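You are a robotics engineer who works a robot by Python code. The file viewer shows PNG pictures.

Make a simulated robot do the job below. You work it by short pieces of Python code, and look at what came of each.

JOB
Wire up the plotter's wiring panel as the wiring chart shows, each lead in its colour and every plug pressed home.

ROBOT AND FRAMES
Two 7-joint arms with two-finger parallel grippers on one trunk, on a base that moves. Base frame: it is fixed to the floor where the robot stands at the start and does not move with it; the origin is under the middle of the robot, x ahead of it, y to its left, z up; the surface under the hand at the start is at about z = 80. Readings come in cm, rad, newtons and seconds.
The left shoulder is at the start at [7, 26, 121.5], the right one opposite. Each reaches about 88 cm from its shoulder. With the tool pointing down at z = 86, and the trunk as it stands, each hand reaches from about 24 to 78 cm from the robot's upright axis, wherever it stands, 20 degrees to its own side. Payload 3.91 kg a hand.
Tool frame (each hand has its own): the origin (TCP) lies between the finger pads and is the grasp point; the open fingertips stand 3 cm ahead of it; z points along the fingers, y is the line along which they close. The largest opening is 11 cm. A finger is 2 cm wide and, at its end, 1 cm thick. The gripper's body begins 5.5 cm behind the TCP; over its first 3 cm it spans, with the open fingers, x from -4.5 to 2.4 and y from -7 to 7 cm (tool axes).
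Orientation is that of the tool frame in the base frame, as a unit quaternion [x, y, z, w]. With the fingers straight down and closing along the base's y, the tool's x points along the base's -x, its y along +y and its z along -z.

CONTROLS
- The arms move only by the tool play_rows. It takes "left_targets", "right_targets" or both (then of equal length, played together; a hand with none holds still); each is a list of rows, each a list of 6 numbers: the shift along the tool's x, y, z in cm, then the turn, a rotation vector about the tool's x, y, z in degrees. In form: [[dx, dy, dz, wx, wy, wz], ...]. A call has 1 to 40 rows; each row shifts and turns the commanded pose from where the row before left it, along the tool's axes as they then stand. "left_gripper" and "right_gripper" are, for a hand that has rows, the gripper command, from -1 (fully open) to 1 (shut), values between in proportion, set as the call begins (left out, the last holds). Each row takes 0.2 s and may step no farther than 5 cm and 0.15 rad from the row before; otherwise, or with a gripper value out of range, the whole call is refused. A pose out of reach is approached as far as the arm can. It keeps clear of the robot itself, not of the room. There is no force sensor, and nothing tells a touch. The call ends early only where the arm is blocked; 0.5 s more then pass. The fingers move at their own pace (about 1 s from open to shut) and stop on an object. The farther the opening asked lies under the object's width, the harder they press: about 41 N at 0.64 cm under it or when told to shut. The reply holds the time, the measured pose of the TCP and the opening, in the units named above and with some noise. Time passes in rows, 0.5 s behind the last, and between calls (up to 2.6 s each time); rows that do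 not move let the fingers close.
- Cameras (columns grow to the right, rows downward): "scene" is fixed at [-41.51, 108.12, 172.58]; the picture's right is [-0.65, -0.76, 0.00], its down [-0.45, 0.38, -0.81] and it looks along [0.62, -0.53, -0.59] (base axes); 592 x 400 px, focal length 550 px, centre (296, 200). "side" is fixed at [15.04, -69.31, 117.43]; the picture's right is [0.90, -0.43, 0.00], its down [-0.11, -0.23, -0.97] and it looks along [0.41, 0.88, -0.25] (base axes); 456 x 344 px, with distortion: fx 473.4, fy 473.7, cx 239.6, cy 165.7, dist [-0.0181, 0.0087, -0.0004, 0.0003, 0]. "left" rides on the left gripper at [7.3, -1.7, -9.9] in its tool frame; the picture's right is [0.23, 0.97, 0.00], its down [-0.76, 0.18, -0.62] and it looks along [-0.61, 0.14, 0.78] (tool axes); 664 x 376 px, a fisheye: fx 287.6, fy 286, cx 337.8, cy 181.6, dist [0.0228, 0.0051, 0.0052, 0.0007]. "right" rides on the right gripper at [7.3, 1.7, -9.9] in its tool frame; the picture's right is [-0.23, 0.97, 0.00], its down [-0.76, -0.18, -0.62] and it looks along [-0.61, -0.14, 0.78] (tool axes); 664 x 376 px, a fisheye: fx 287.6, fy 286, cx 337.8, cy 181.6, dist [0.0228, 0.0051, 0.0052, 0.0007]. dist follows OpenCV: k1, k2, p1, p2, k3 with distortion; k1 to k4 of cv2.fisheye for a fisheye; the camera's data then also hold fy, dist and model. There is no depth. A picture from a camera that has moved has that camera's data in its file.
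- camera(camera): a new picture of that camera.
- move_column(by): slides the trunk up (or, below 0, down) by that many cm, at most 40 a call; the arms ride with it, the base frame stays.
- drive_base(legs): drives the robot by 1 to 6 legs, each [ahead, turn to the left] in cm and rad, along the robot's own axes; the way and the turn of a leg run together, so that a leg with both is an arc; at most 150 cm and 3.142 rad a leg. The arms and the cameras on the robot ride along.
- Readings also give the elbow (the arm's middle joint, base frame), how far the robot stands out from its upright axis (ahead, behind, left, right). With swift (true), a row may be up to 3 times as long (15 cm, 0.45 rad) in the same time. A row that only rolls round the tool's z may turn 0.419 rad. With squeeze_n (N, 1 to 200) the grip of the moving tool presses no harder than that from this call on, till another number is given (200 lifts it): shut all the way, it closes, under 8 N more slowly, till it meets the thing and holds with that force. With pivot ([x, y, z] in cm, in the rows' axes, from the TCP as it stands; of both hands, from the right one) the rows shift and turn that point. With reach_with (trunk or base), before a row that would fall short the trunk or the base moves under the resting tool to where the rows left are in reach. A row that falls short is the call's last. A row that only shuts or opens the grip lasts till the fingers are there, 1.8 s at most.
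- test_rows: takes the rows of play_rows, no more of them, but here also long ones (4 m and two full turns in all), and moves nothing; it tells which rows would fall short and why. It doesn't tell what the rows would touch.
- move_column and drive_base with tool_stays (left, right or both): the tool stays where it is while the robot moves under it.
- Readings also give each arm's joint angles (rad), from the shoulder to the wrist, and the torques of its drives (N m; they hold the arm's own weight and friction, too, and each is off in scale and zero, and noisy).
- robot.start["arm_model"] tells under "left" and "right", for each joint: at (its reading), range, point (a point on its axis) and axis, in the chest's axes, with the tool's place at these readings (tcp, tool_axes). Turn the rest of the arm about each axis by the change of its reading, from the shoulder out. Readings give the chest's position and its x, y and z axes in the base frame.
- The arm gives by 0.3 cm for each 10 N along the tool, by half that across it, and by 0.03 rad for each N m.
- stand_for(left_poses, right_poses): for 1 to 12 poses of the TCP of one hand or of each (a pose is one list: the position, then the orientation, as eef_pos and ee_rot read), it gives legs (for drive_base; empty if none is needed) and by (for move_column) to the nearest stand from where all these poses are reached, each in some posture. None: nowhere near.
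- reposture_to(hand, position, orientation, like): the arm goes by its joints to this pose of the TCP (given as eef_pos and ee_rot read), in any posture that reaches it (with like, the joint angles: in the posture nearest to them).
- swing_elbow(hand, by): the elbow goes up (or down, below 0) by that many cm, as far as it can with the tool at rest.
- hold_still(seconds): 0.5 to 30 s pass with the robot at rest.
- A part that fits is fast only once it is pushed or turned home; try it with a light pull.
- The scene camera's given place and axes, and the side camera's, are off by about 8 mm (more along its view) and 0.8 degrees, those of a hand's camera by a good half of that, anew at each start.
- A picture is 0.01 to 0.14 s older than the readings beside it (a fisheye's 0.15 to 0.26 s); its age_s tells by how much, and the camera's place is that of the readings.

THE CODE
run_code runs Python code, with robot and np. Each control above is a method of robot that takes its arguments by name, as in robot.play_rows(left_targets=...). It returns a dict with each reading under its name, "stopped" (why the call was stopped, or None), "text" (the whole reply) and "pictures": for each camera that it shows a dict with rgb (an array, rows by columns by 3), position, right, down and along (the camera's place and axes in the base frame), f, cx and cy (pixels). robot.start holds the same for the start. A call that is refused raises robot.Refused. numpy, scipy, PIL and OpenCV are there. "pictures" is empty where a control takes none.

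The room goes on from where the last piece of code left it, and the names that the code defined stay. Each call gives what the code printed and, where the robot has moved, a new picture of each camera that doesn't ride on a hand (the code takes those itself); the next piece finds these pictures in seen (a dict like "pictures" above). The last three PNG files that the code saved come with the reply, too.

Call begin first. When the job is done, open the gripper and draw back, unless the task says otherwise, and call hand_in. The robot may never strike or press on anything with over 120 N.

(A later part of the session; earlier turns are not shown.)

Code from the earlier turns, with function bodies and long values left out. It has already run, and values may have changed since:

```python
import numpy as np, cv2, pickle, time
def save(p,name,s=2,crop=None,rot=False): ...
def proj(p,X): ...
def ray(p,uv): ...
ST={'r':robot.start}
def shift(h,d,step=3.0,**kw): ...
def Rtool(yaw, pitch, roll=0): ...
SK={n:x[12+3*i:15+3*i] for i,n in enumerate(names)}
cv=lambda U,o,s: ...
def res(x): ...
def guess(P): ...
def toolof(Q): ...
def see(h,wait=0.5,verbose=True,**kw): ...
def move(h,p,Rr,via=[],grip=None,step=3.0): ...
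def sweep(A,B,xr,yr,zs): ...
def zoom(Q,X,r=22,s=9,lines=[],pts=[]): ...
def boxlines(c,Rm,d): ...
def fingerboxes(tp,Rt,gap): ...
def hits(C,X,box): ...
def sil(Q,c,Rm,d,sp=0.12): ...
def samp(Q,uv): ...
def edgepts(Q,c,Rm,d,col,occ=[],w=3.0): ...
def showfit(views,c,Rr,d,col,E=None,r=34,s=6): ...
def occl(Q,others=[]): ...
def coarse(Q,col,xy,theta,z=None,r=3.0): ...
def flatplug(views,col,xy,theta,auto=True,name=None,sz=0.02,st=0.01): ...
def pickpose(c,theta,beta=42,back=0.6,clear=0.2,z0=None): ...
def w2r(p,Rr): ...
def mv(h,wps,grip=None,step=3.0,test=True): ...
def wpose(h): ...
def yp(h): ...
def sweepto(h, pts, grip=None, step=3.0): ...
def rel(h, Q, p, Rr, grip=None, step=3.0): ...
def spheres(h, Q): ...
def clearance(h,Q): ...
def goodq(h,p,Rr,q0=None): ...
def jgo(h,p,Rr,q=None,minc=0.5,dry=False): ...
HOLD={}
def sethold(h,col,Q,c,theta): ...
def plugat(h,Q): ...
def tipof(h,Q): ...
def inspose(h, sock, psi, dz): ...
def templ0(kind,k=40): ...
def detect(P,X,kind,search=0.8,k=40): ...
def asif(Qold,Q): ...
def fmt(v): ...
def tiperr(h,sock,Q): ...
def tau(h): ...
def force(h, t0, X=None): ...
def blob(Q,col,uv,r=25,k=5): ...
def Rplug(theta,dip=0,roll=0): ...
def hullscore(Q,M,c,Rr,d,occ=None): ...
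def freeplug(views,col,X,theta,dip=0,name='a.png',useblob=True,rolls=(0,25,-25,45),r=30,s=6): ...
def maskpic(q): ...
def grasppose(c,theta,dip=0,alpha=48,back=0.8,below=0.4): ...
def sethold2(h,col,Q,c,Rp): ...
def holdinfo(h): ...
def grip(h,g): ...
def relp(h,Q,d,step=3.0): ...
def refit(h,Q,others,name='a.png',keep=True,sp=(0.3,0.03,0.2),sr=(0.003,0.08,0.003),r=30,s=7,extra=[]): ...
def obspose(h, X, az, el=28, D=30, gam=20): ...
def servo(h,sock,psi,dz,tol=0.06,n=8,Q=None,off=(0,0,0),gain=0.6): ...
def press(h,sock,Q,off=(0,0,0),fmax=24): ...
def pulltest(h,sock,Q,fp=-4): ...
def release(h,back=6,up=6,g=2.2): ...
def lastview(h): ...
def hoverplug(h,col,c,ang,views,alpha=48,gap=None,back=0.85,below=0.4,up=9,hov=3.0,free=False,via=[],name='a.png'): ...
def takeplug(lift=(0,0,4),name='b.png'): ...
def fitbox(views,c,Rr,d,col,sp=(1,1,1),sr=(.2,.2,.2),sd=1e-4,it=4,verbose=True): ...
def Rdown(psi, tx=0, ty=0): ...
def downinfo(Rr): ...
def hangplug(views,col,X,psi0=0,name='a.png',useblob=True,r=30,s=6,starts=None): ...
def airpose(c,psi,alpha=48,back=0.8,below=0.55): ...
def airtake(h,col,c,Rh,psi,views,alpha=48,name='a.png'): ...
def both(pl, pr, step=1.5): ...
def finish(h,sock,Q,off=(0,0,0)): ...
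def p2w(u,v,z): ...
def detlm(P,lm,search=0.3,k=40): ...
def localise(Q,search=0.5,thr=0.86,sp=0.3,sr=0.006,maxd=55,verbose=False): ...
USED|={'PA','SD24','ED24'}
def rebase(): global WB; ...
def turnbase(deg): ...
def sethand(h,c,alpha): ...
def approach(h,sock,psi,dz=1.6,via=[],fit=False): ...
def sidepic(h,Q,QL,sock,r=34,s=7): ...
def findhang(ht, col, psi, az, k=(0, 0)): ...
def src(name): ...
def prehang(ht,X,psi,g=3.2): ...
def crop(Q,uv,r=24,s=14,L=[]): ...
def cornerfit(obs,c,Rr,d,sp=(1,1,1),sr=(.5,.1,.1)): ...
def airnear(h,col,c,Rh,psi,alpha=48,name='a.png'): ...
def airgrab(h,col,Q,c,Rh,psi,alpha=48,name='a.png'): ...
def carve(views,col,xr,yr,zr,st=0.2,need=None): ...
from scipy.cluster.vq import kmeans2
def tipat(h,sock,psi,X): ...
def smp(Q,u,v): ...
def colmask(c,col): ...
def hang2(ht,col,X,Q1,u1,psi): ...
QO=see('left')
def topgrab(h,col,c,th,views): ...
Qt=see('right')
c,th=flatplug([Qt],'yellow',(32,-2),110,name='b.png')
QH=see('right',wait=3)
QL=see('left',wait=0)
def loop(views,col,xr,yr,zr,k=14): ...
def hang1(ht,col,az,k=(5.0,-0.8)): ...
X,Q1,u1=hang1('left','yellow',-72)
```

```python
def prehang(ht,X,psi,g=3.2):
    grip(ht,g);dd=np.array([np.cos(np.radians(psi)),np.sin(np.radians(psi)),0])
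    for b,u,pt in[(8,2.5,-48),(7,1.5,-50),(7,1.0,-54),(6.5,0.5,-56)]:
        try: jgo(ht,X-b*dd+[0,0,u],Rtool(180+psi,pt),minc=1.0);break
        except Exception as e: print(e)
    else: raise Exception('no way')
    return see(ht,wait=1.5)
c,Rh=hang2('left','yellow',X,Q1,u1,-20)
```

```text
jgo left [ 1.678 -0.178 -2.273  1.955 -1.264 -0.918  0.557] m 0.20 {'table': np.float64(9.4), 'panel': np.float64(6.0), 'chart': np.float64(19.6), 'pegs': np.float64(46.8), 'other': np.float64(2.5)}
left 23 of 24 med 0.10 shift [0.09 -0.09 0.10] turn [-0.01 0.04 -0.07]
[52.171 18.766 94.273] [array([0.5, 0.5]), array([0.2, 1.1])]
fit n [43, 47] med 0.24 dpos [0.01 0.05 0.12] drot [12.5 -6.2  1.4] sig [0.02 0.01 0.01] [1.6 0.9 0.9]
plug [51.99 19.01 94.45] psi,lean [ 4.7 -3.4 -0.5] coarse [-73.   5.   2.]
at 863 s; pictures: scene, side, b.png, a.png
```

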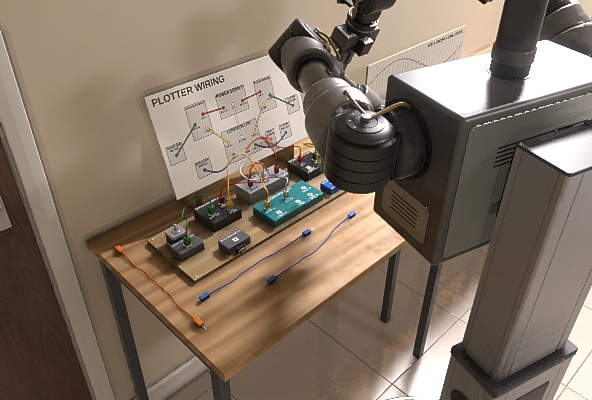

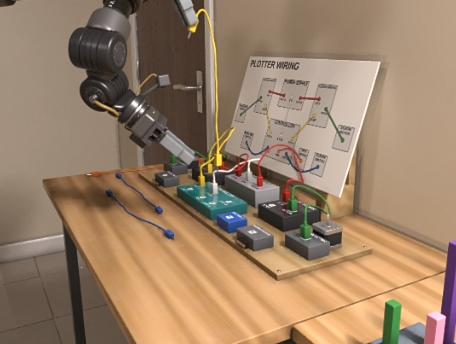

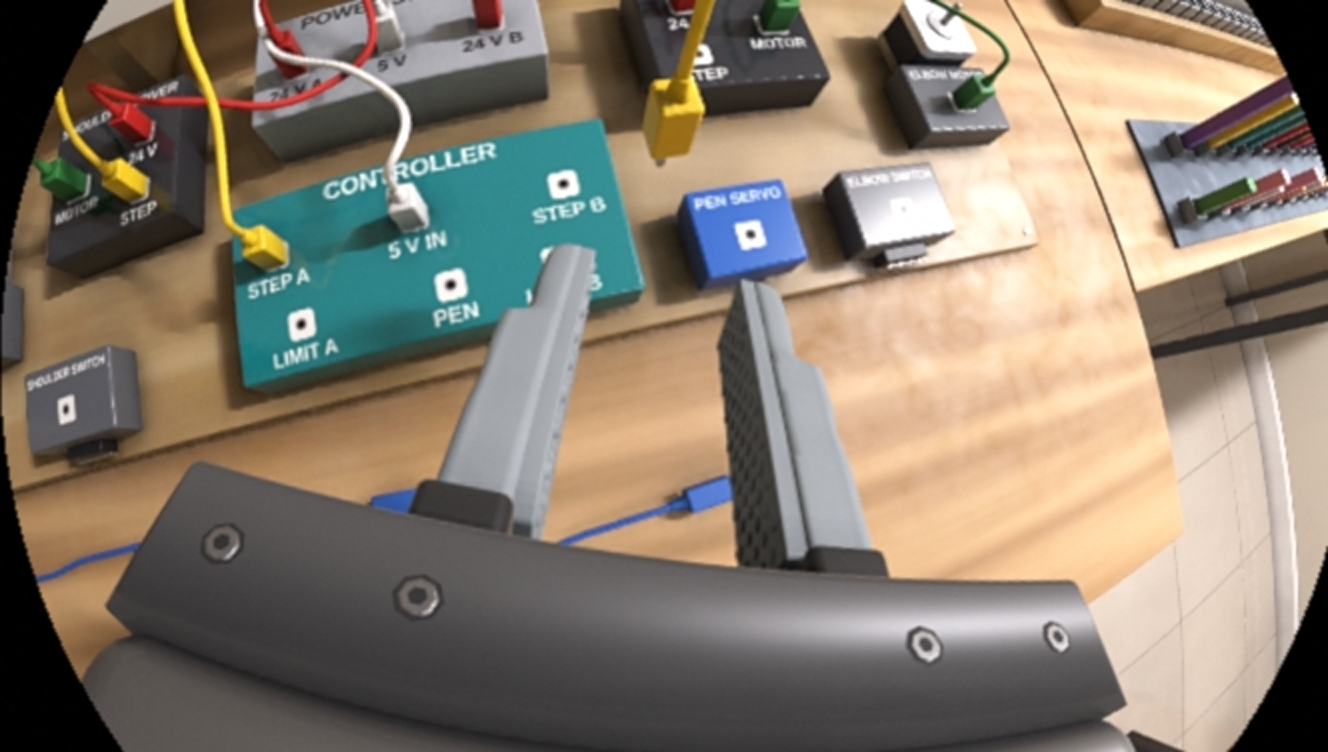

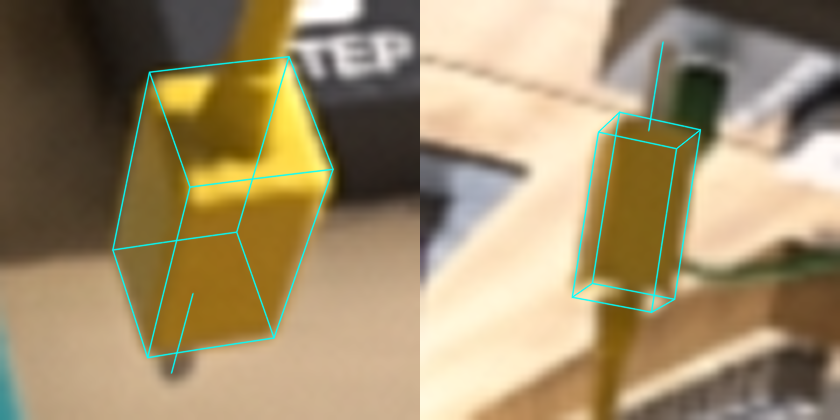

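```python
Q,c,Rh=airnear('left','yellow',c,Rh,-8,name='b.png')
Qg=airgrab('left','yellow',Q,c,Rh,-8,name='c.png')
assert 0.9<ST['r']['left_finger_gap']<1.25
both([([49.5,26,98],170,-48),([49.5,31,99],168,-48),([50,32,99],168,-48)],[([48,14,117],182,-35),([50,12,106],184,-45),([53,12.5,96],184,-48)])
Q=see('right',wait=1);QO=see('left',wait=0)
H0={h:dict(HOLD[h]) for h in HOLD}
refit('right',Q,[QO],keep=False)
```

```text
left 25 of 25 med 0.09 shift [0.10 -0.12 0.14] turn [0.04 0.03 -0.04]
fit n [43] med 0.16 dpos [0.00 -0.05 0.04] drot [ 1.8 -0.3 -0.4] sig [0.06 0.02 0.03] [1.7 0.9 0.7]
plug [51.94 19.06 94.44] [ 2.9 -3.7 -0.8]
at grasp [0.06 0.04 0.06]
gap 1.07
hold [-0.04 0.00 3.02] alpha 51.7 back 0.88 below 0.58, finger to face 0.50
right 30 of 30 med 0.09 shift [0.05 -0.14 -0.04] turn [0.09 0.02 0.06]
left 21 of 21 med 0.12 shift [0.04 -0.04 0.12] turn [-0.01 -0.06 -0.03]
fit n [11, 5] med 0.29 dpos [0.15 0.01 -0.10] drot [ 0.  -0.1 -0. ] sig [0.05 0.02 0.02] [0.2 1.6 0.2]
at 874 s; pictures: scene, side, b.png, c.png, a.png
```

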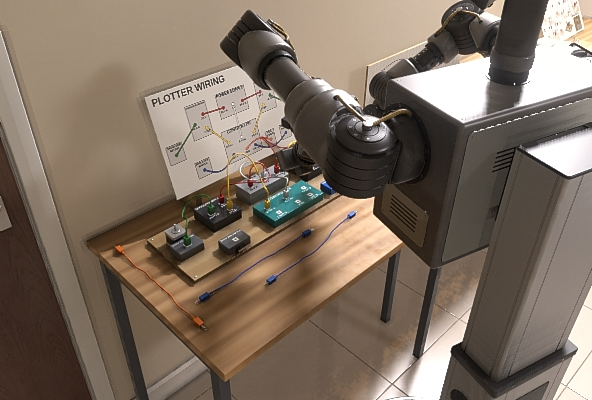

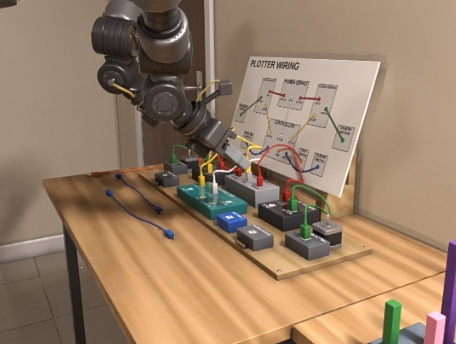

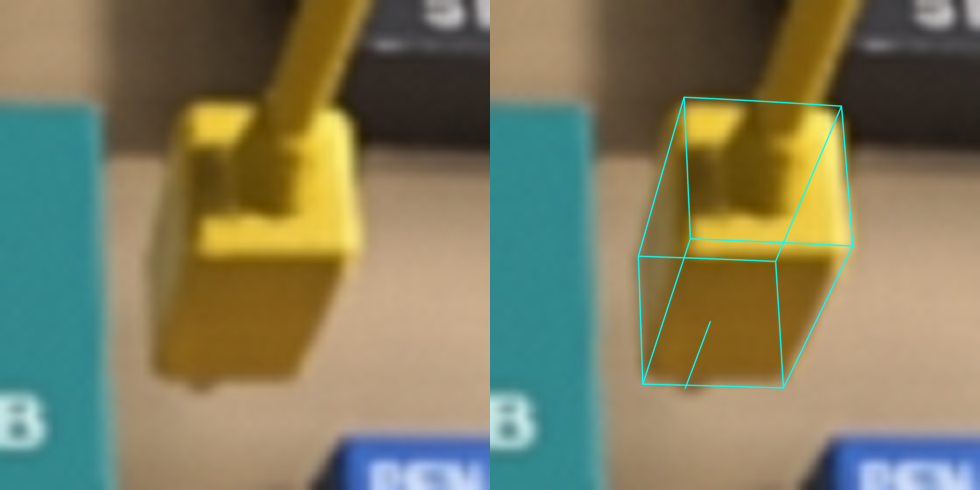

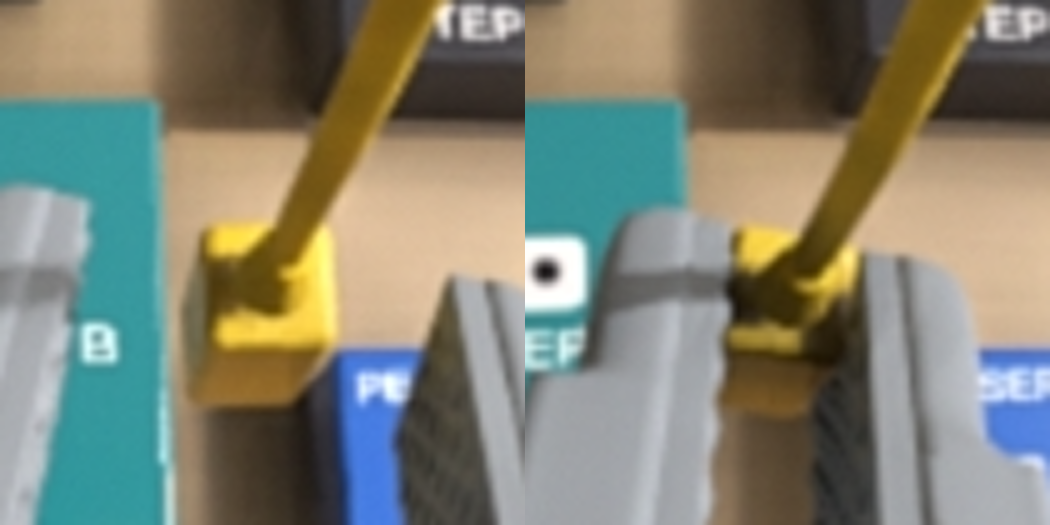

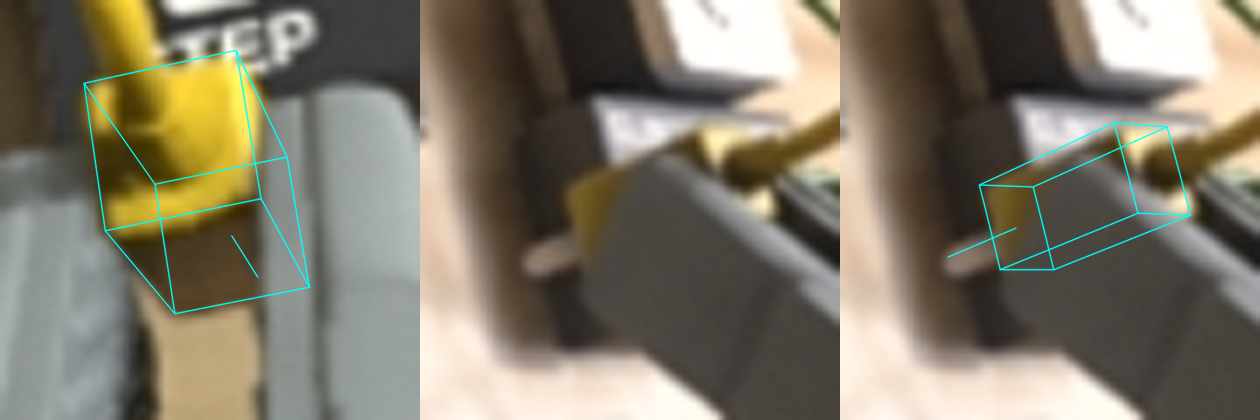

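```python
refit('right',Q,[QO],keep=True,name=None)
H=HOLD['right'];sethand('right',H['c']-H['R'].apply([0.08,0,-0.01]),50.2);holdinfo('right')
sweepto('left',[([52.5,30.5,98],166,-48)],step=1.5)
Q=approach('right','EDST',3,via=[tipat('right','EDST',3,[60,13.8,90.5])]);save(Q,'b.png')
```

```text
fit n [11, 5] med 0.29 dpos [0.15 0.01 -0.10] drot [ 0.  -0.1 -0. ] sig [0.05 0.02 0.02] [0.2 1.6 0.2]
hold [0.19 0.00 3.28] alpha 47.7 back 0.83 below 0.29, finger to face 0.55
hold [0.24 0.00 3.21] alpha 50.2 back 0.76 below 0.26, finger to face 0.43
hold [0.24 0.00 3.21] alpha 50.2 back 0.76 below 0.26, finger to face 0.43
right 15 of 17 med 0.12 shift [-0.01 -0.07 -0.03] turn [0.05 -0.10 -0.00]
 servo [-0.25 -0.12 -1.37] 0.4 deg 15
 servo [-0.01 0.03 -0.02] 0.4 deg 19
left 17 of 17 med 0.07 shift [0.06 -0.03 0.11] turn [-0.04 -0.02 -0.09]
at 879 s; pictures: scene, side, a.png, b.png
```

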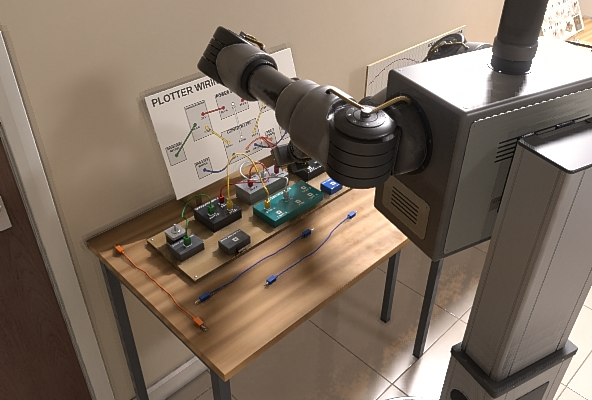

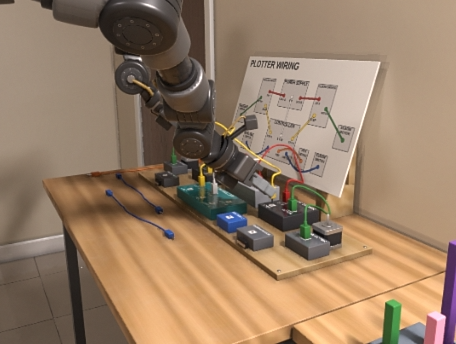

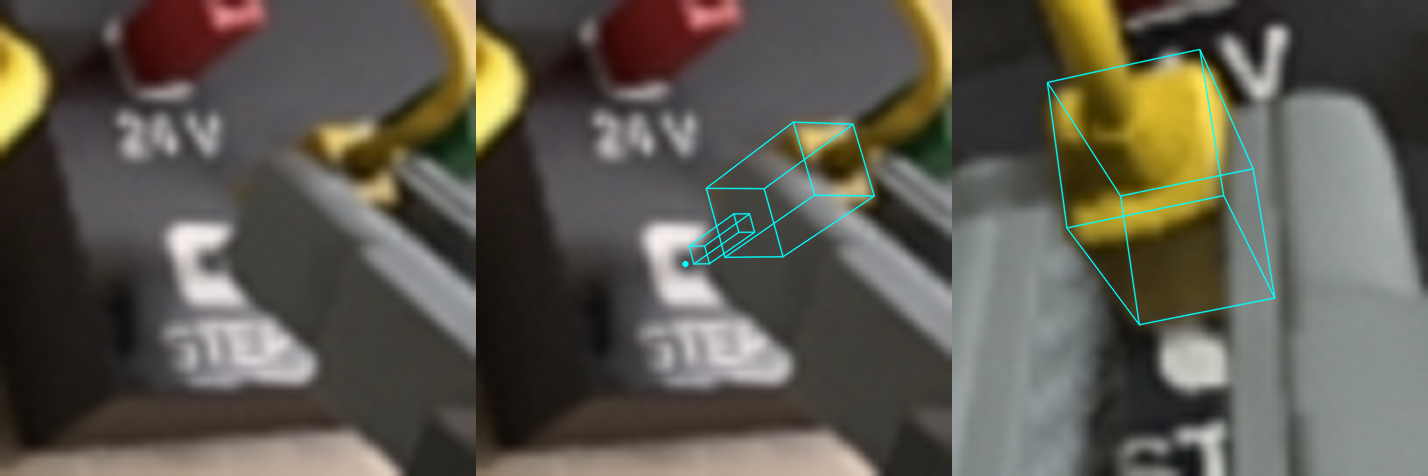

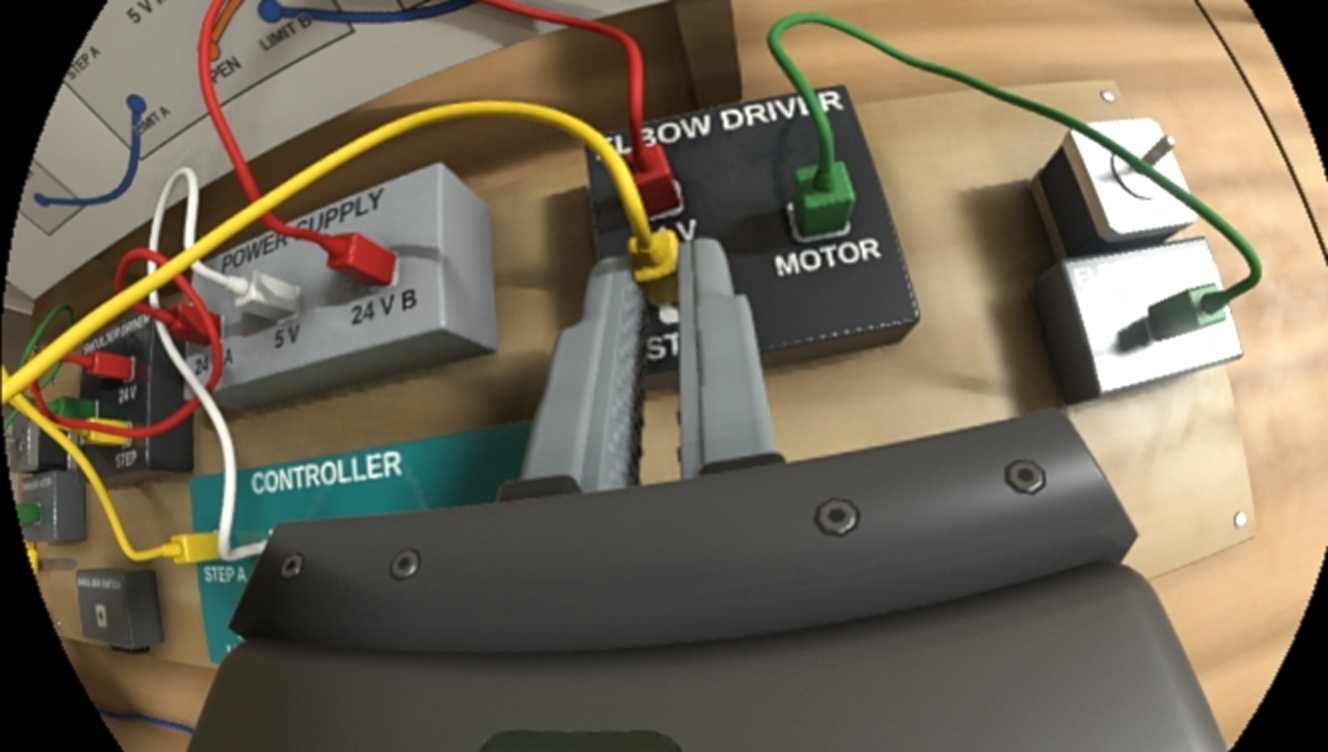

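```python
Q,ok=finish('right','EDST',Q)
```

```text
press [-0.05 0.02 0.05] F [ 0.8 -0.1 -0.5] 1.06 19
 press [-0.03 0.01 -0.09] F [-0.8 -0.5  1.2] 1.06 19
 press [-0.03 0.01 -0.28] F [-2.2 -0.9  5.4] 1.06 20
 press [-0.02 0.01 -0.56] F [-1.  -0.8  5. ] 1.06 20
 press [-0.02 0.01 -0.73] F [-2.1 -1.2 11.3] 1.06 21
 press [-0.02 0.01 -0.83] F [-2.7 -1.  17.5] 1.06 21
 press [-0.02 0.01 -0.89] F [-3.8 -1.  21.3] 1.06 20
 press [-0.00 0.01 -1.26] F [-2.6 -0.8 21.4] 1.06 18
 press [0.00 0.01 -1.26] F [-1.5 -0.4 26.3] 1.06 19
left 18 of 18 med 0.08 shift [0.07 -0.09 0.10] turn [0.04 0.05 -0.08]
 pull [-0.01 0.01 -1.26] F [-1.3 -0.3 14.9]
 pull [-0.01 0.01 -1.26] F [1.6 1.  2.2]
 pull [-0.02 0.01 -1.26] F [ 6.4  2.5 -6.1]
HOME
at 891 s; pictures: scene, side, a.png
```

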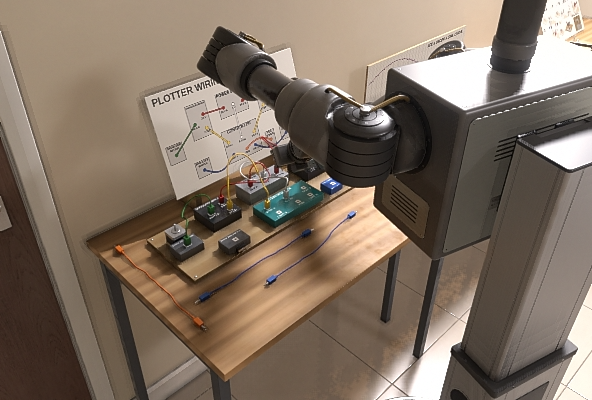

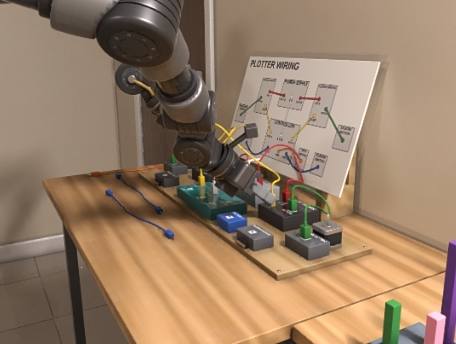

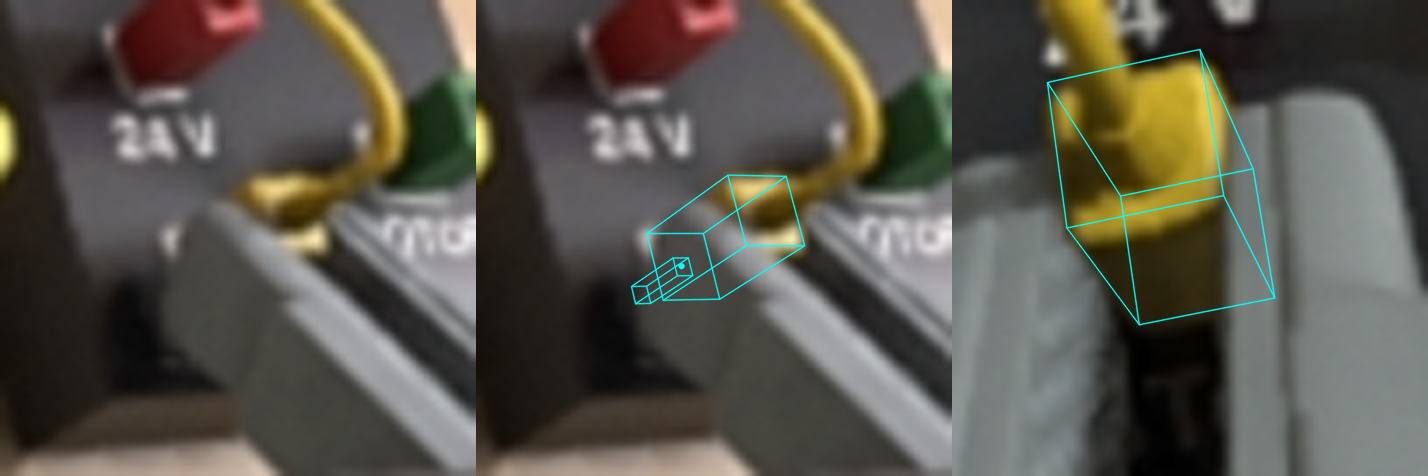

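```python
USED.add('EDST');release('right',back=7,up=5);shift('right',[-1,-6,2])
grip('right',11);jgo('right',*obspose('right',SK['STB']+[0,0,3],70,el=28,D=31))
mv('left',[tipat('left','STB',-2,X) for X in([54,24,94],[54.5,21.7,89.5])],step=1.5)
Q=see('left',wait=1);QO=see('right',wait=0);save(Q,'c.png');save(QO,'b.png',rot=True)
refit('left',Q,[QO],keep=False)
```

```text
jgo right [ 1.42   0.527 -1.744  1.4   -0.671  0.295  1.078] m 0.80 {'table': np.float64(13.4), 'panel': np.float64(6.5), 'chart': np.float64(17.1), 'pegs': np.float64(22.8), 'other': np.float64(8.9)}
left 25 of 25 med 0.10 shift [0.11 -0.04 0.10] turn [0.04 0.04 -0.01]
right 18 of 18 med 0.11 shift [0.05 0.04 -0.01] turn [0.04 -0.03 0.02]
fit n [4, 10] med 0.07 dpos [0.14 0.00 0.02] drot [ 0.   3.4 -0. ] sig [0.04 0.03 0.02] [0.2 1.3 0.2]
at 903 s; pictures: scene, side, c.png, b.png, a.png
```

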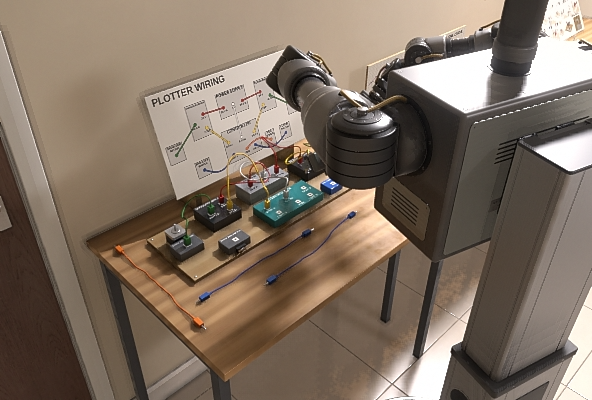

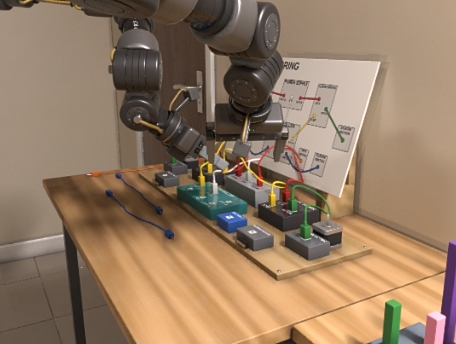

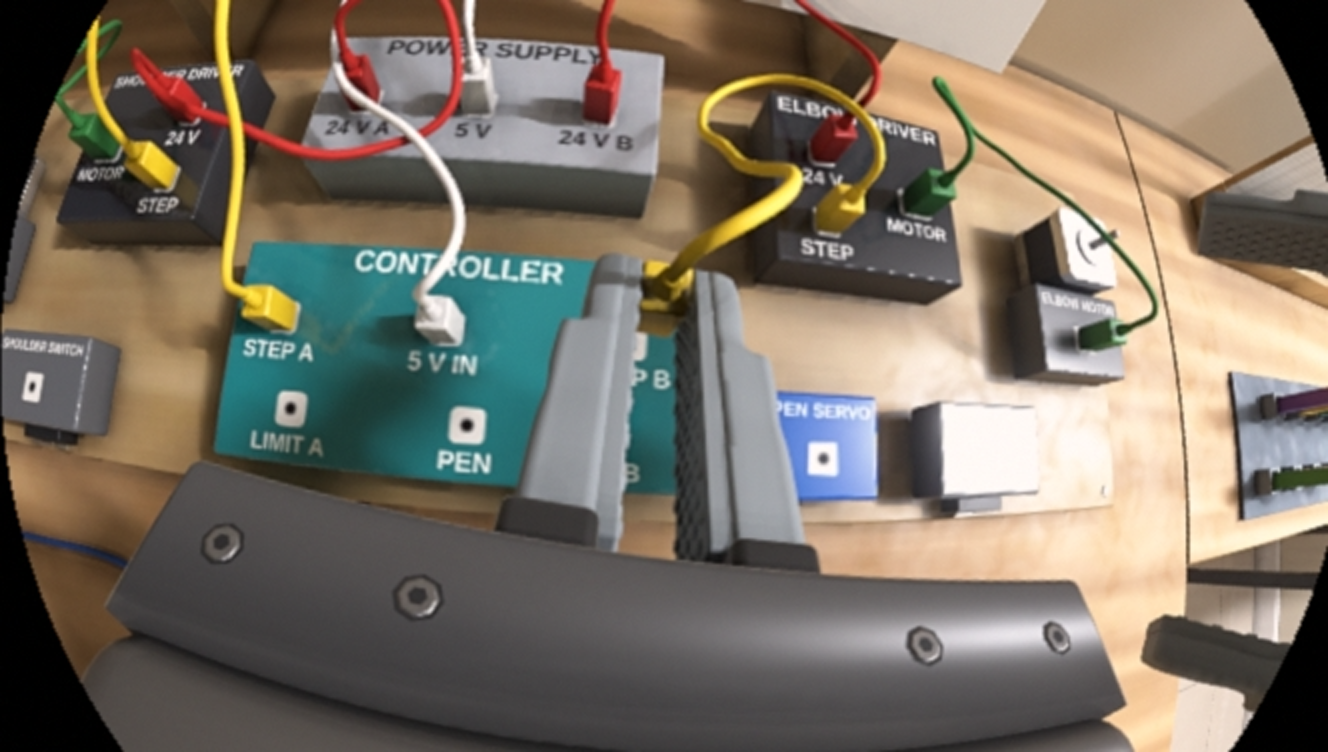

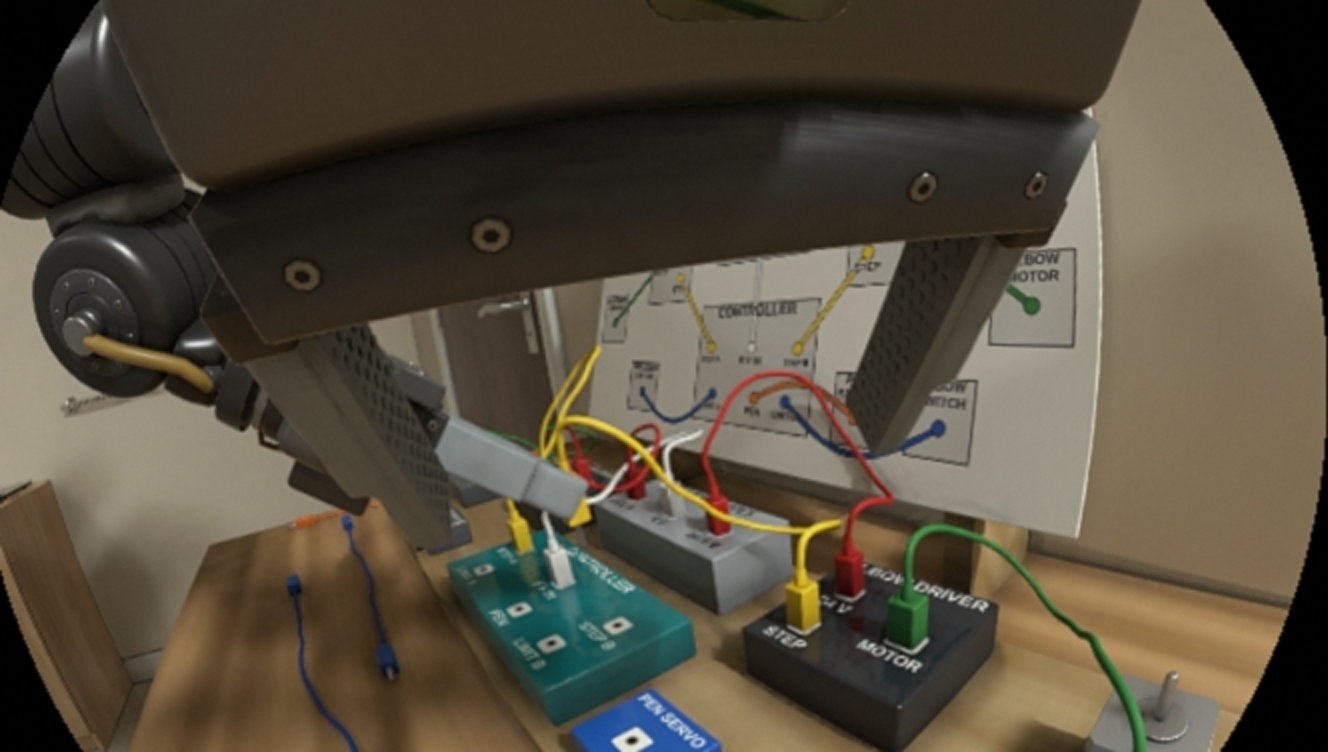

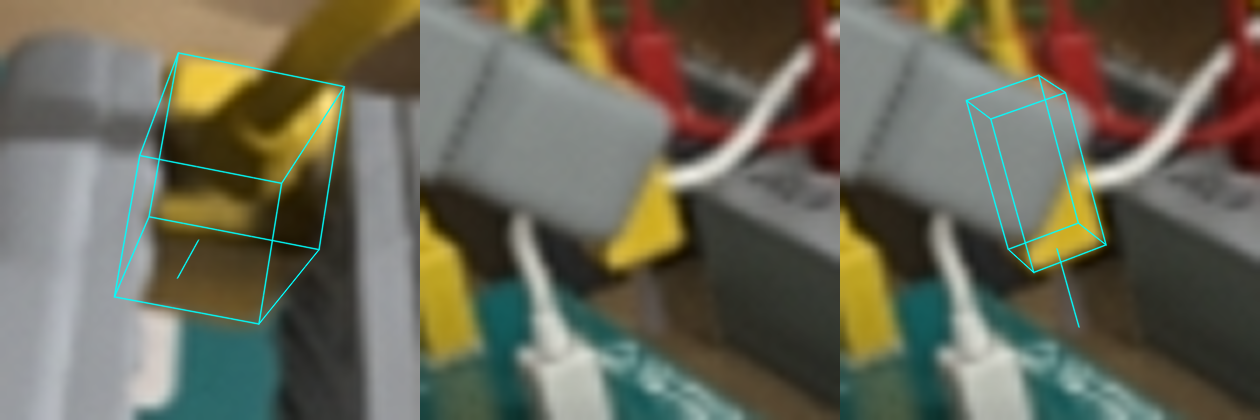

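```python
refit('left',Q,[QO],keep=True,name=None)
H=HOLD['left'];sethand('left',H['c'],49.4)
Q=approach('left','STB',0)
```

```text
fit n [4, 10] med 0.07 dpos [0.14 0.00 0.02] drot [ 0.   3.4 -0. ] sig [0.04 0.03 0.02] [0.2 1.3 0.2]
hold [-0.16 0.00 3.09] alpha 48.3 back 0.97 below 0.65, finger to face 0.68
hold [-0.16 0.00 3.09] alpha 49.4 back 0.99 below 0.63, finger to face 0.67
left 19 of 20 med 0.12 shift [0.06 -0.07 0.11] turn [0.01 -0.11 -0.04]
 servo [-0.21 0.11 -1.32] 0.3 deg 19
 servo [0.08 0.03 -0.07] 0.3 deg 17
 servo [0.04 0.07 0.08] 0.2 deg 18
 servo [0.03 -0.05 0.03] 0.3 deg 18
right 13 of 14 med 0.10 shift [0.10 0.01 0.09] turn [0.02 0.04 0.01]
at 908 s; pictures: scene, side, a.png
```

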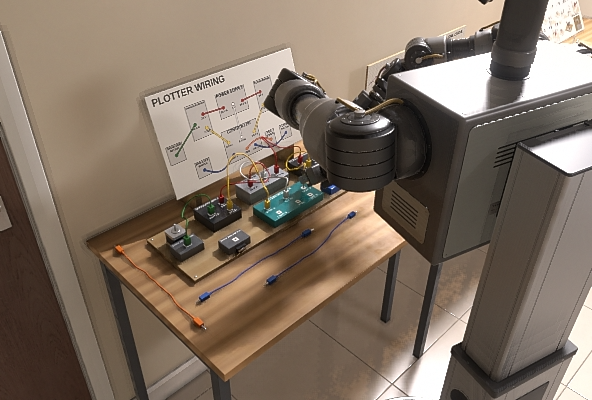

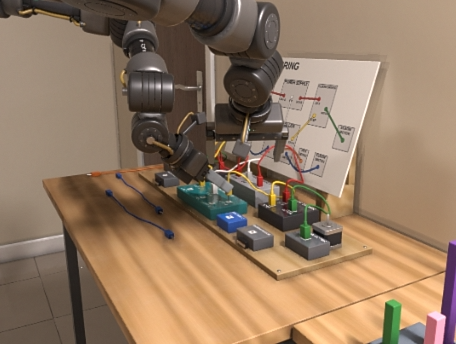

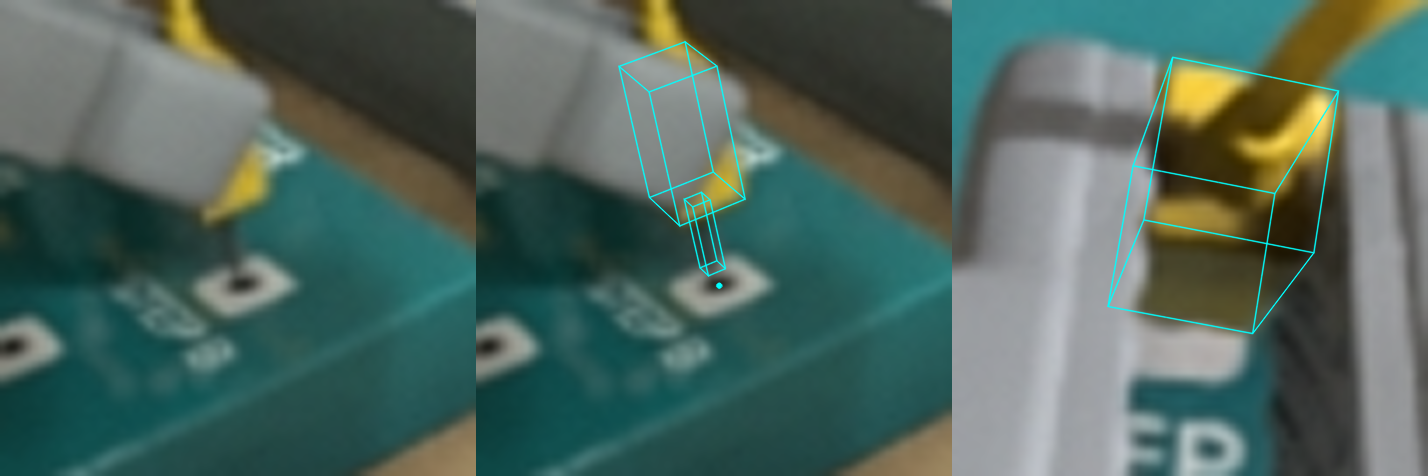

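```python
Q,ok=finish('left','STB',Q)
```

```text
press [-0.02 0.03 0.10] F [-0.8 -0.2  0.1] 1.07 17
 press [0.01 -0.03 -0.10] F [-0.5 -1.   1.1] 1.07 16
 press [0.01 -0.03 -0.33] F [ 2.1 -1.9  3.6] 1.07 17
 press [0.01 -0.03 -0.59] F [ 0.8 -0.4  2.7] 1.07 17
 press [0.01 -0.03 -0.72] F [ 2.4 -0.9  5.8] 1.07 16
 press [0.02 -0.03 -0.87] F [-1.1 -0.6 11.2] 1.07 17
 press [0.02 -0.03 -1.27] F [-0.  -0.2  9. ] 1.07 16
 press [0.03 -0.03 -1.29] F [ 1.2  0.  13.8] 1.07 15
 press [0.03 -0.03 -1.30] F [-0.6  1.4 22.4] 1.07 16
right 10 of 11 med 0.10 shift [0.11 -0.04 0.06] turn [0.07 0.13 0.04]
 pull [0.02 -0.03 -1.29] F [ 1.1 -0.8  9.7]
 pull [0.02 -0.03 -1.29] F [ 2.1 -1.5 -0.8]
 pull [0.02 -0.03 -1.29] F [ 3.2 -2.4 -4.5]
HOME
at 920 s; pictures: scene, side, a.png
```

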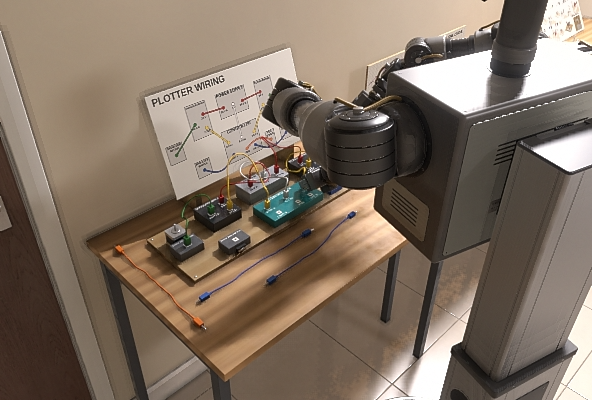

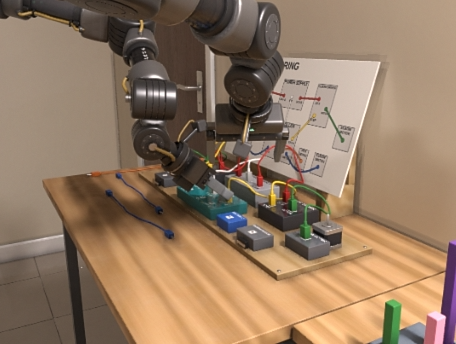

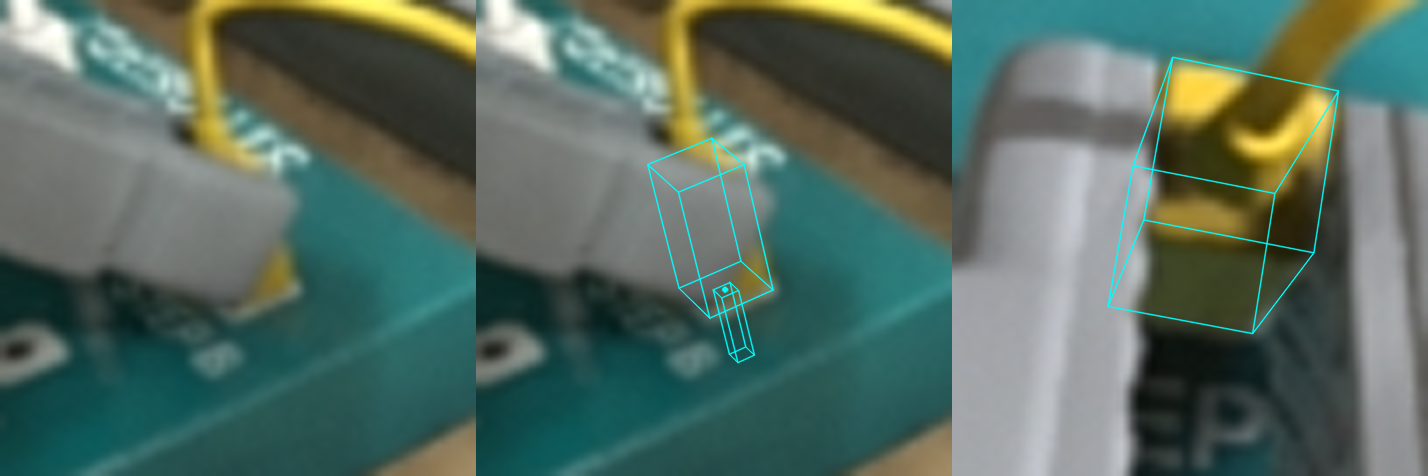

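```python
USED.add('STB');release('left',back=7,up=6)
QO=see('right');save(QO,'c.png',rot=True)
jgo('right',[42,-14,106],Rtool(150,-10))
grip('left',11);jgo('left',[39,20,95],Rtool(215,0))
Qt=see('left');save(Qt,'a.png')
c,th=flatplug([Qt],'blue',(39.5,17),280,name='b.png')
pp,Rp=grasppose(c,th);jgo('left',pp+[0,0,9],Rp,dry=True);jgo('left',pp,Rp,dry=True)
```

```text
right 16 of 16 med 0.08 shift [0.07 -0.03 0.05] turn [0.03 0.01 -0.05]
jgo right [ 1.97   0.664 -2.189  1.8   -1.12   0.051 -0.169] m 0.35 {'table': np.float64(15.6), 'panel': np.float64(8.7), 'chart': np.float64(18.3), 'pegs': np.float64(19.7), 'other': np.float64(7.6)}
jgo left [ 1.676 -0.07  -2.071  1.663 -1.056  0.059  0.975] m 0.33 {'table': np.float64(10.5), 'panel': np.float64(5.1), 'chart': np.float64(21.3), 'pegs': np.float64(43.3), 'other': np.float64(20.9)}
left 6 of 6 med 0.14 shift [0.16 0.09 -0.04] turn [-0.31 0.21 -0.16]
fit n [56] med 0.20 dpos [0.13 -0.05 0.00] drot [ 0.4 -0.   1.8] sig [0.02 0.01 0.02] [0.5 0.6 0.9]
plug [40.418 17.016 80.723] theta 277.0 rise 0.0
jgo left [ 1.12   0.451 -1.626  1.863 -0.622 -0.438  1.356] m 0.65 {'table': np.float64(9.0), 'panel': np.float64(7.8), 'chart': np.float64(24.7), 'pegs': np.float64(43.3), 'other': np.float64(21.0)}
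jgo left [ 0.881  0.418 -1.541  1.641 -0.52  -0.399  1.047] m 0.82 {'table': np.float64(-0.0), 'panel': np.float64(1.3), 'chart': np.float64(21.9), 'pegs': np.float64(42.2), 'other': np.float64(21.0)}
at 930 s; pictures: scene, side, c.png, a.png, b.png
```

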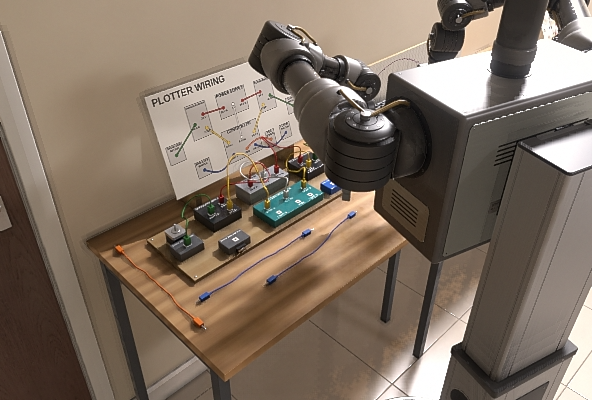

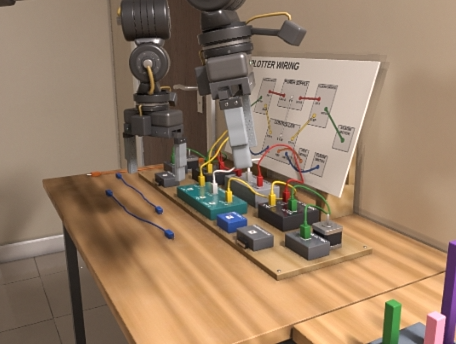

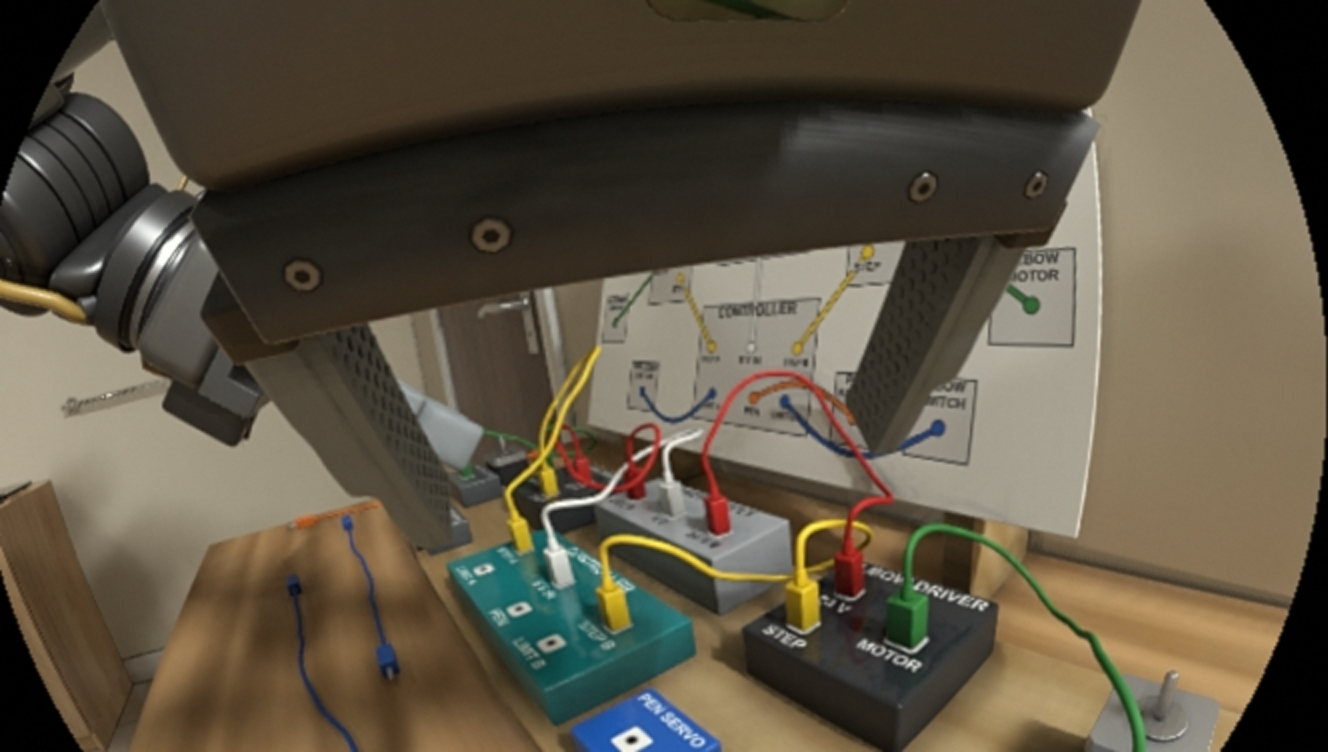

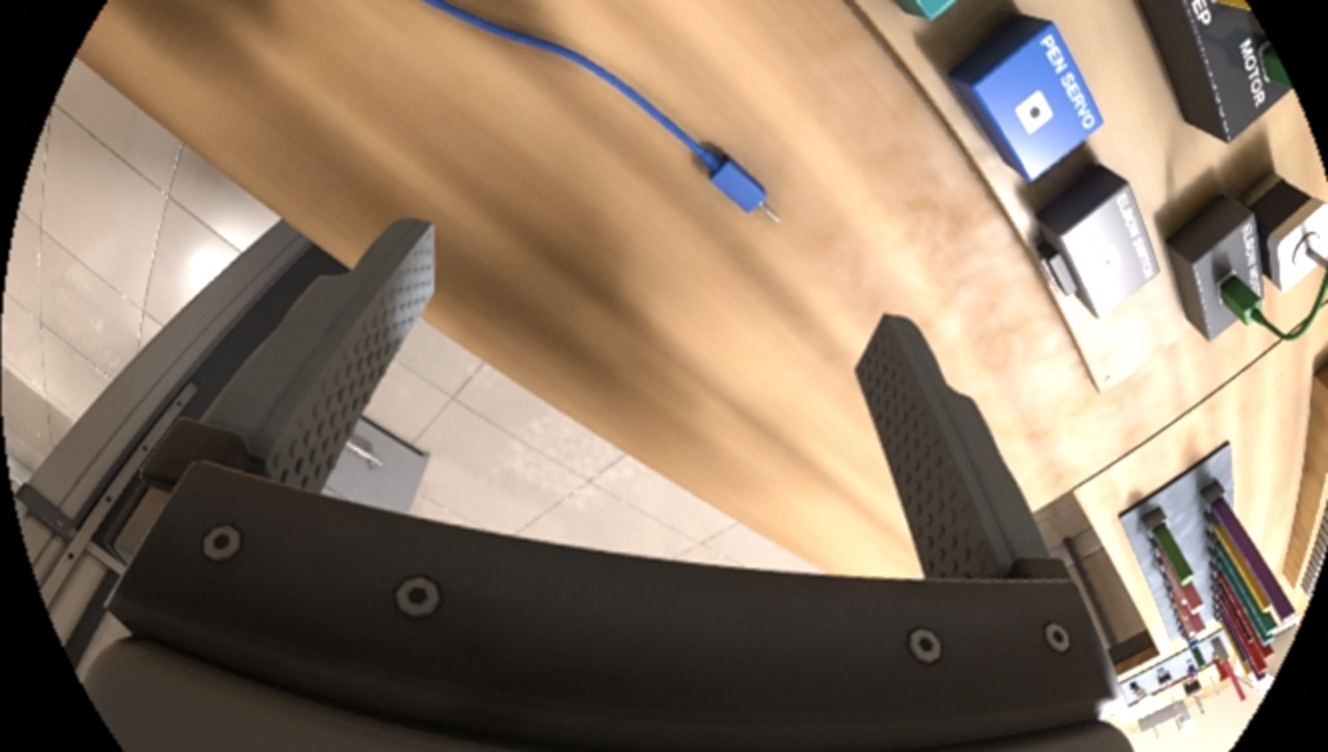

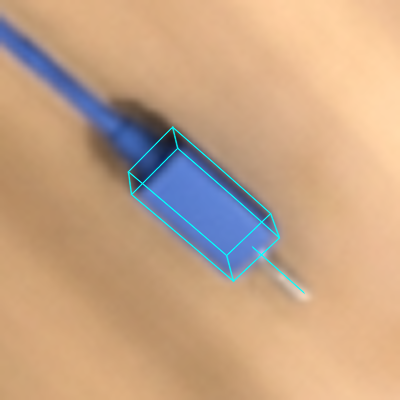

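```python
Q=hoverplug('left','blue',c,(th,0,0),[Qt]);save(Q,'b.png',rot=True)
```

```text
jgo left [ 1.12   0.453 -1.626  1.865 -0.622 -0.438  1.356] m 0.65 {'table': np.float64(8.9), 'panel': np.float64(7.8), 'chart': np.float64(24.7), 'pegs': np.float64(43.2), 'other': np.float64(21.0)}
left no marks seen
fit n [45, 56] med 0.30 dpos [0.03 -0.05 -0.02] drot [ 0.1 -0.1  0.8] sig [0.02 0.01 0.02] [0.5 0.6 0.5]
plug [40.38 16.98 80.70] [277.8  -0.1   0.1]
at 934 s; pictures: scene, side, a.png, b.png
```

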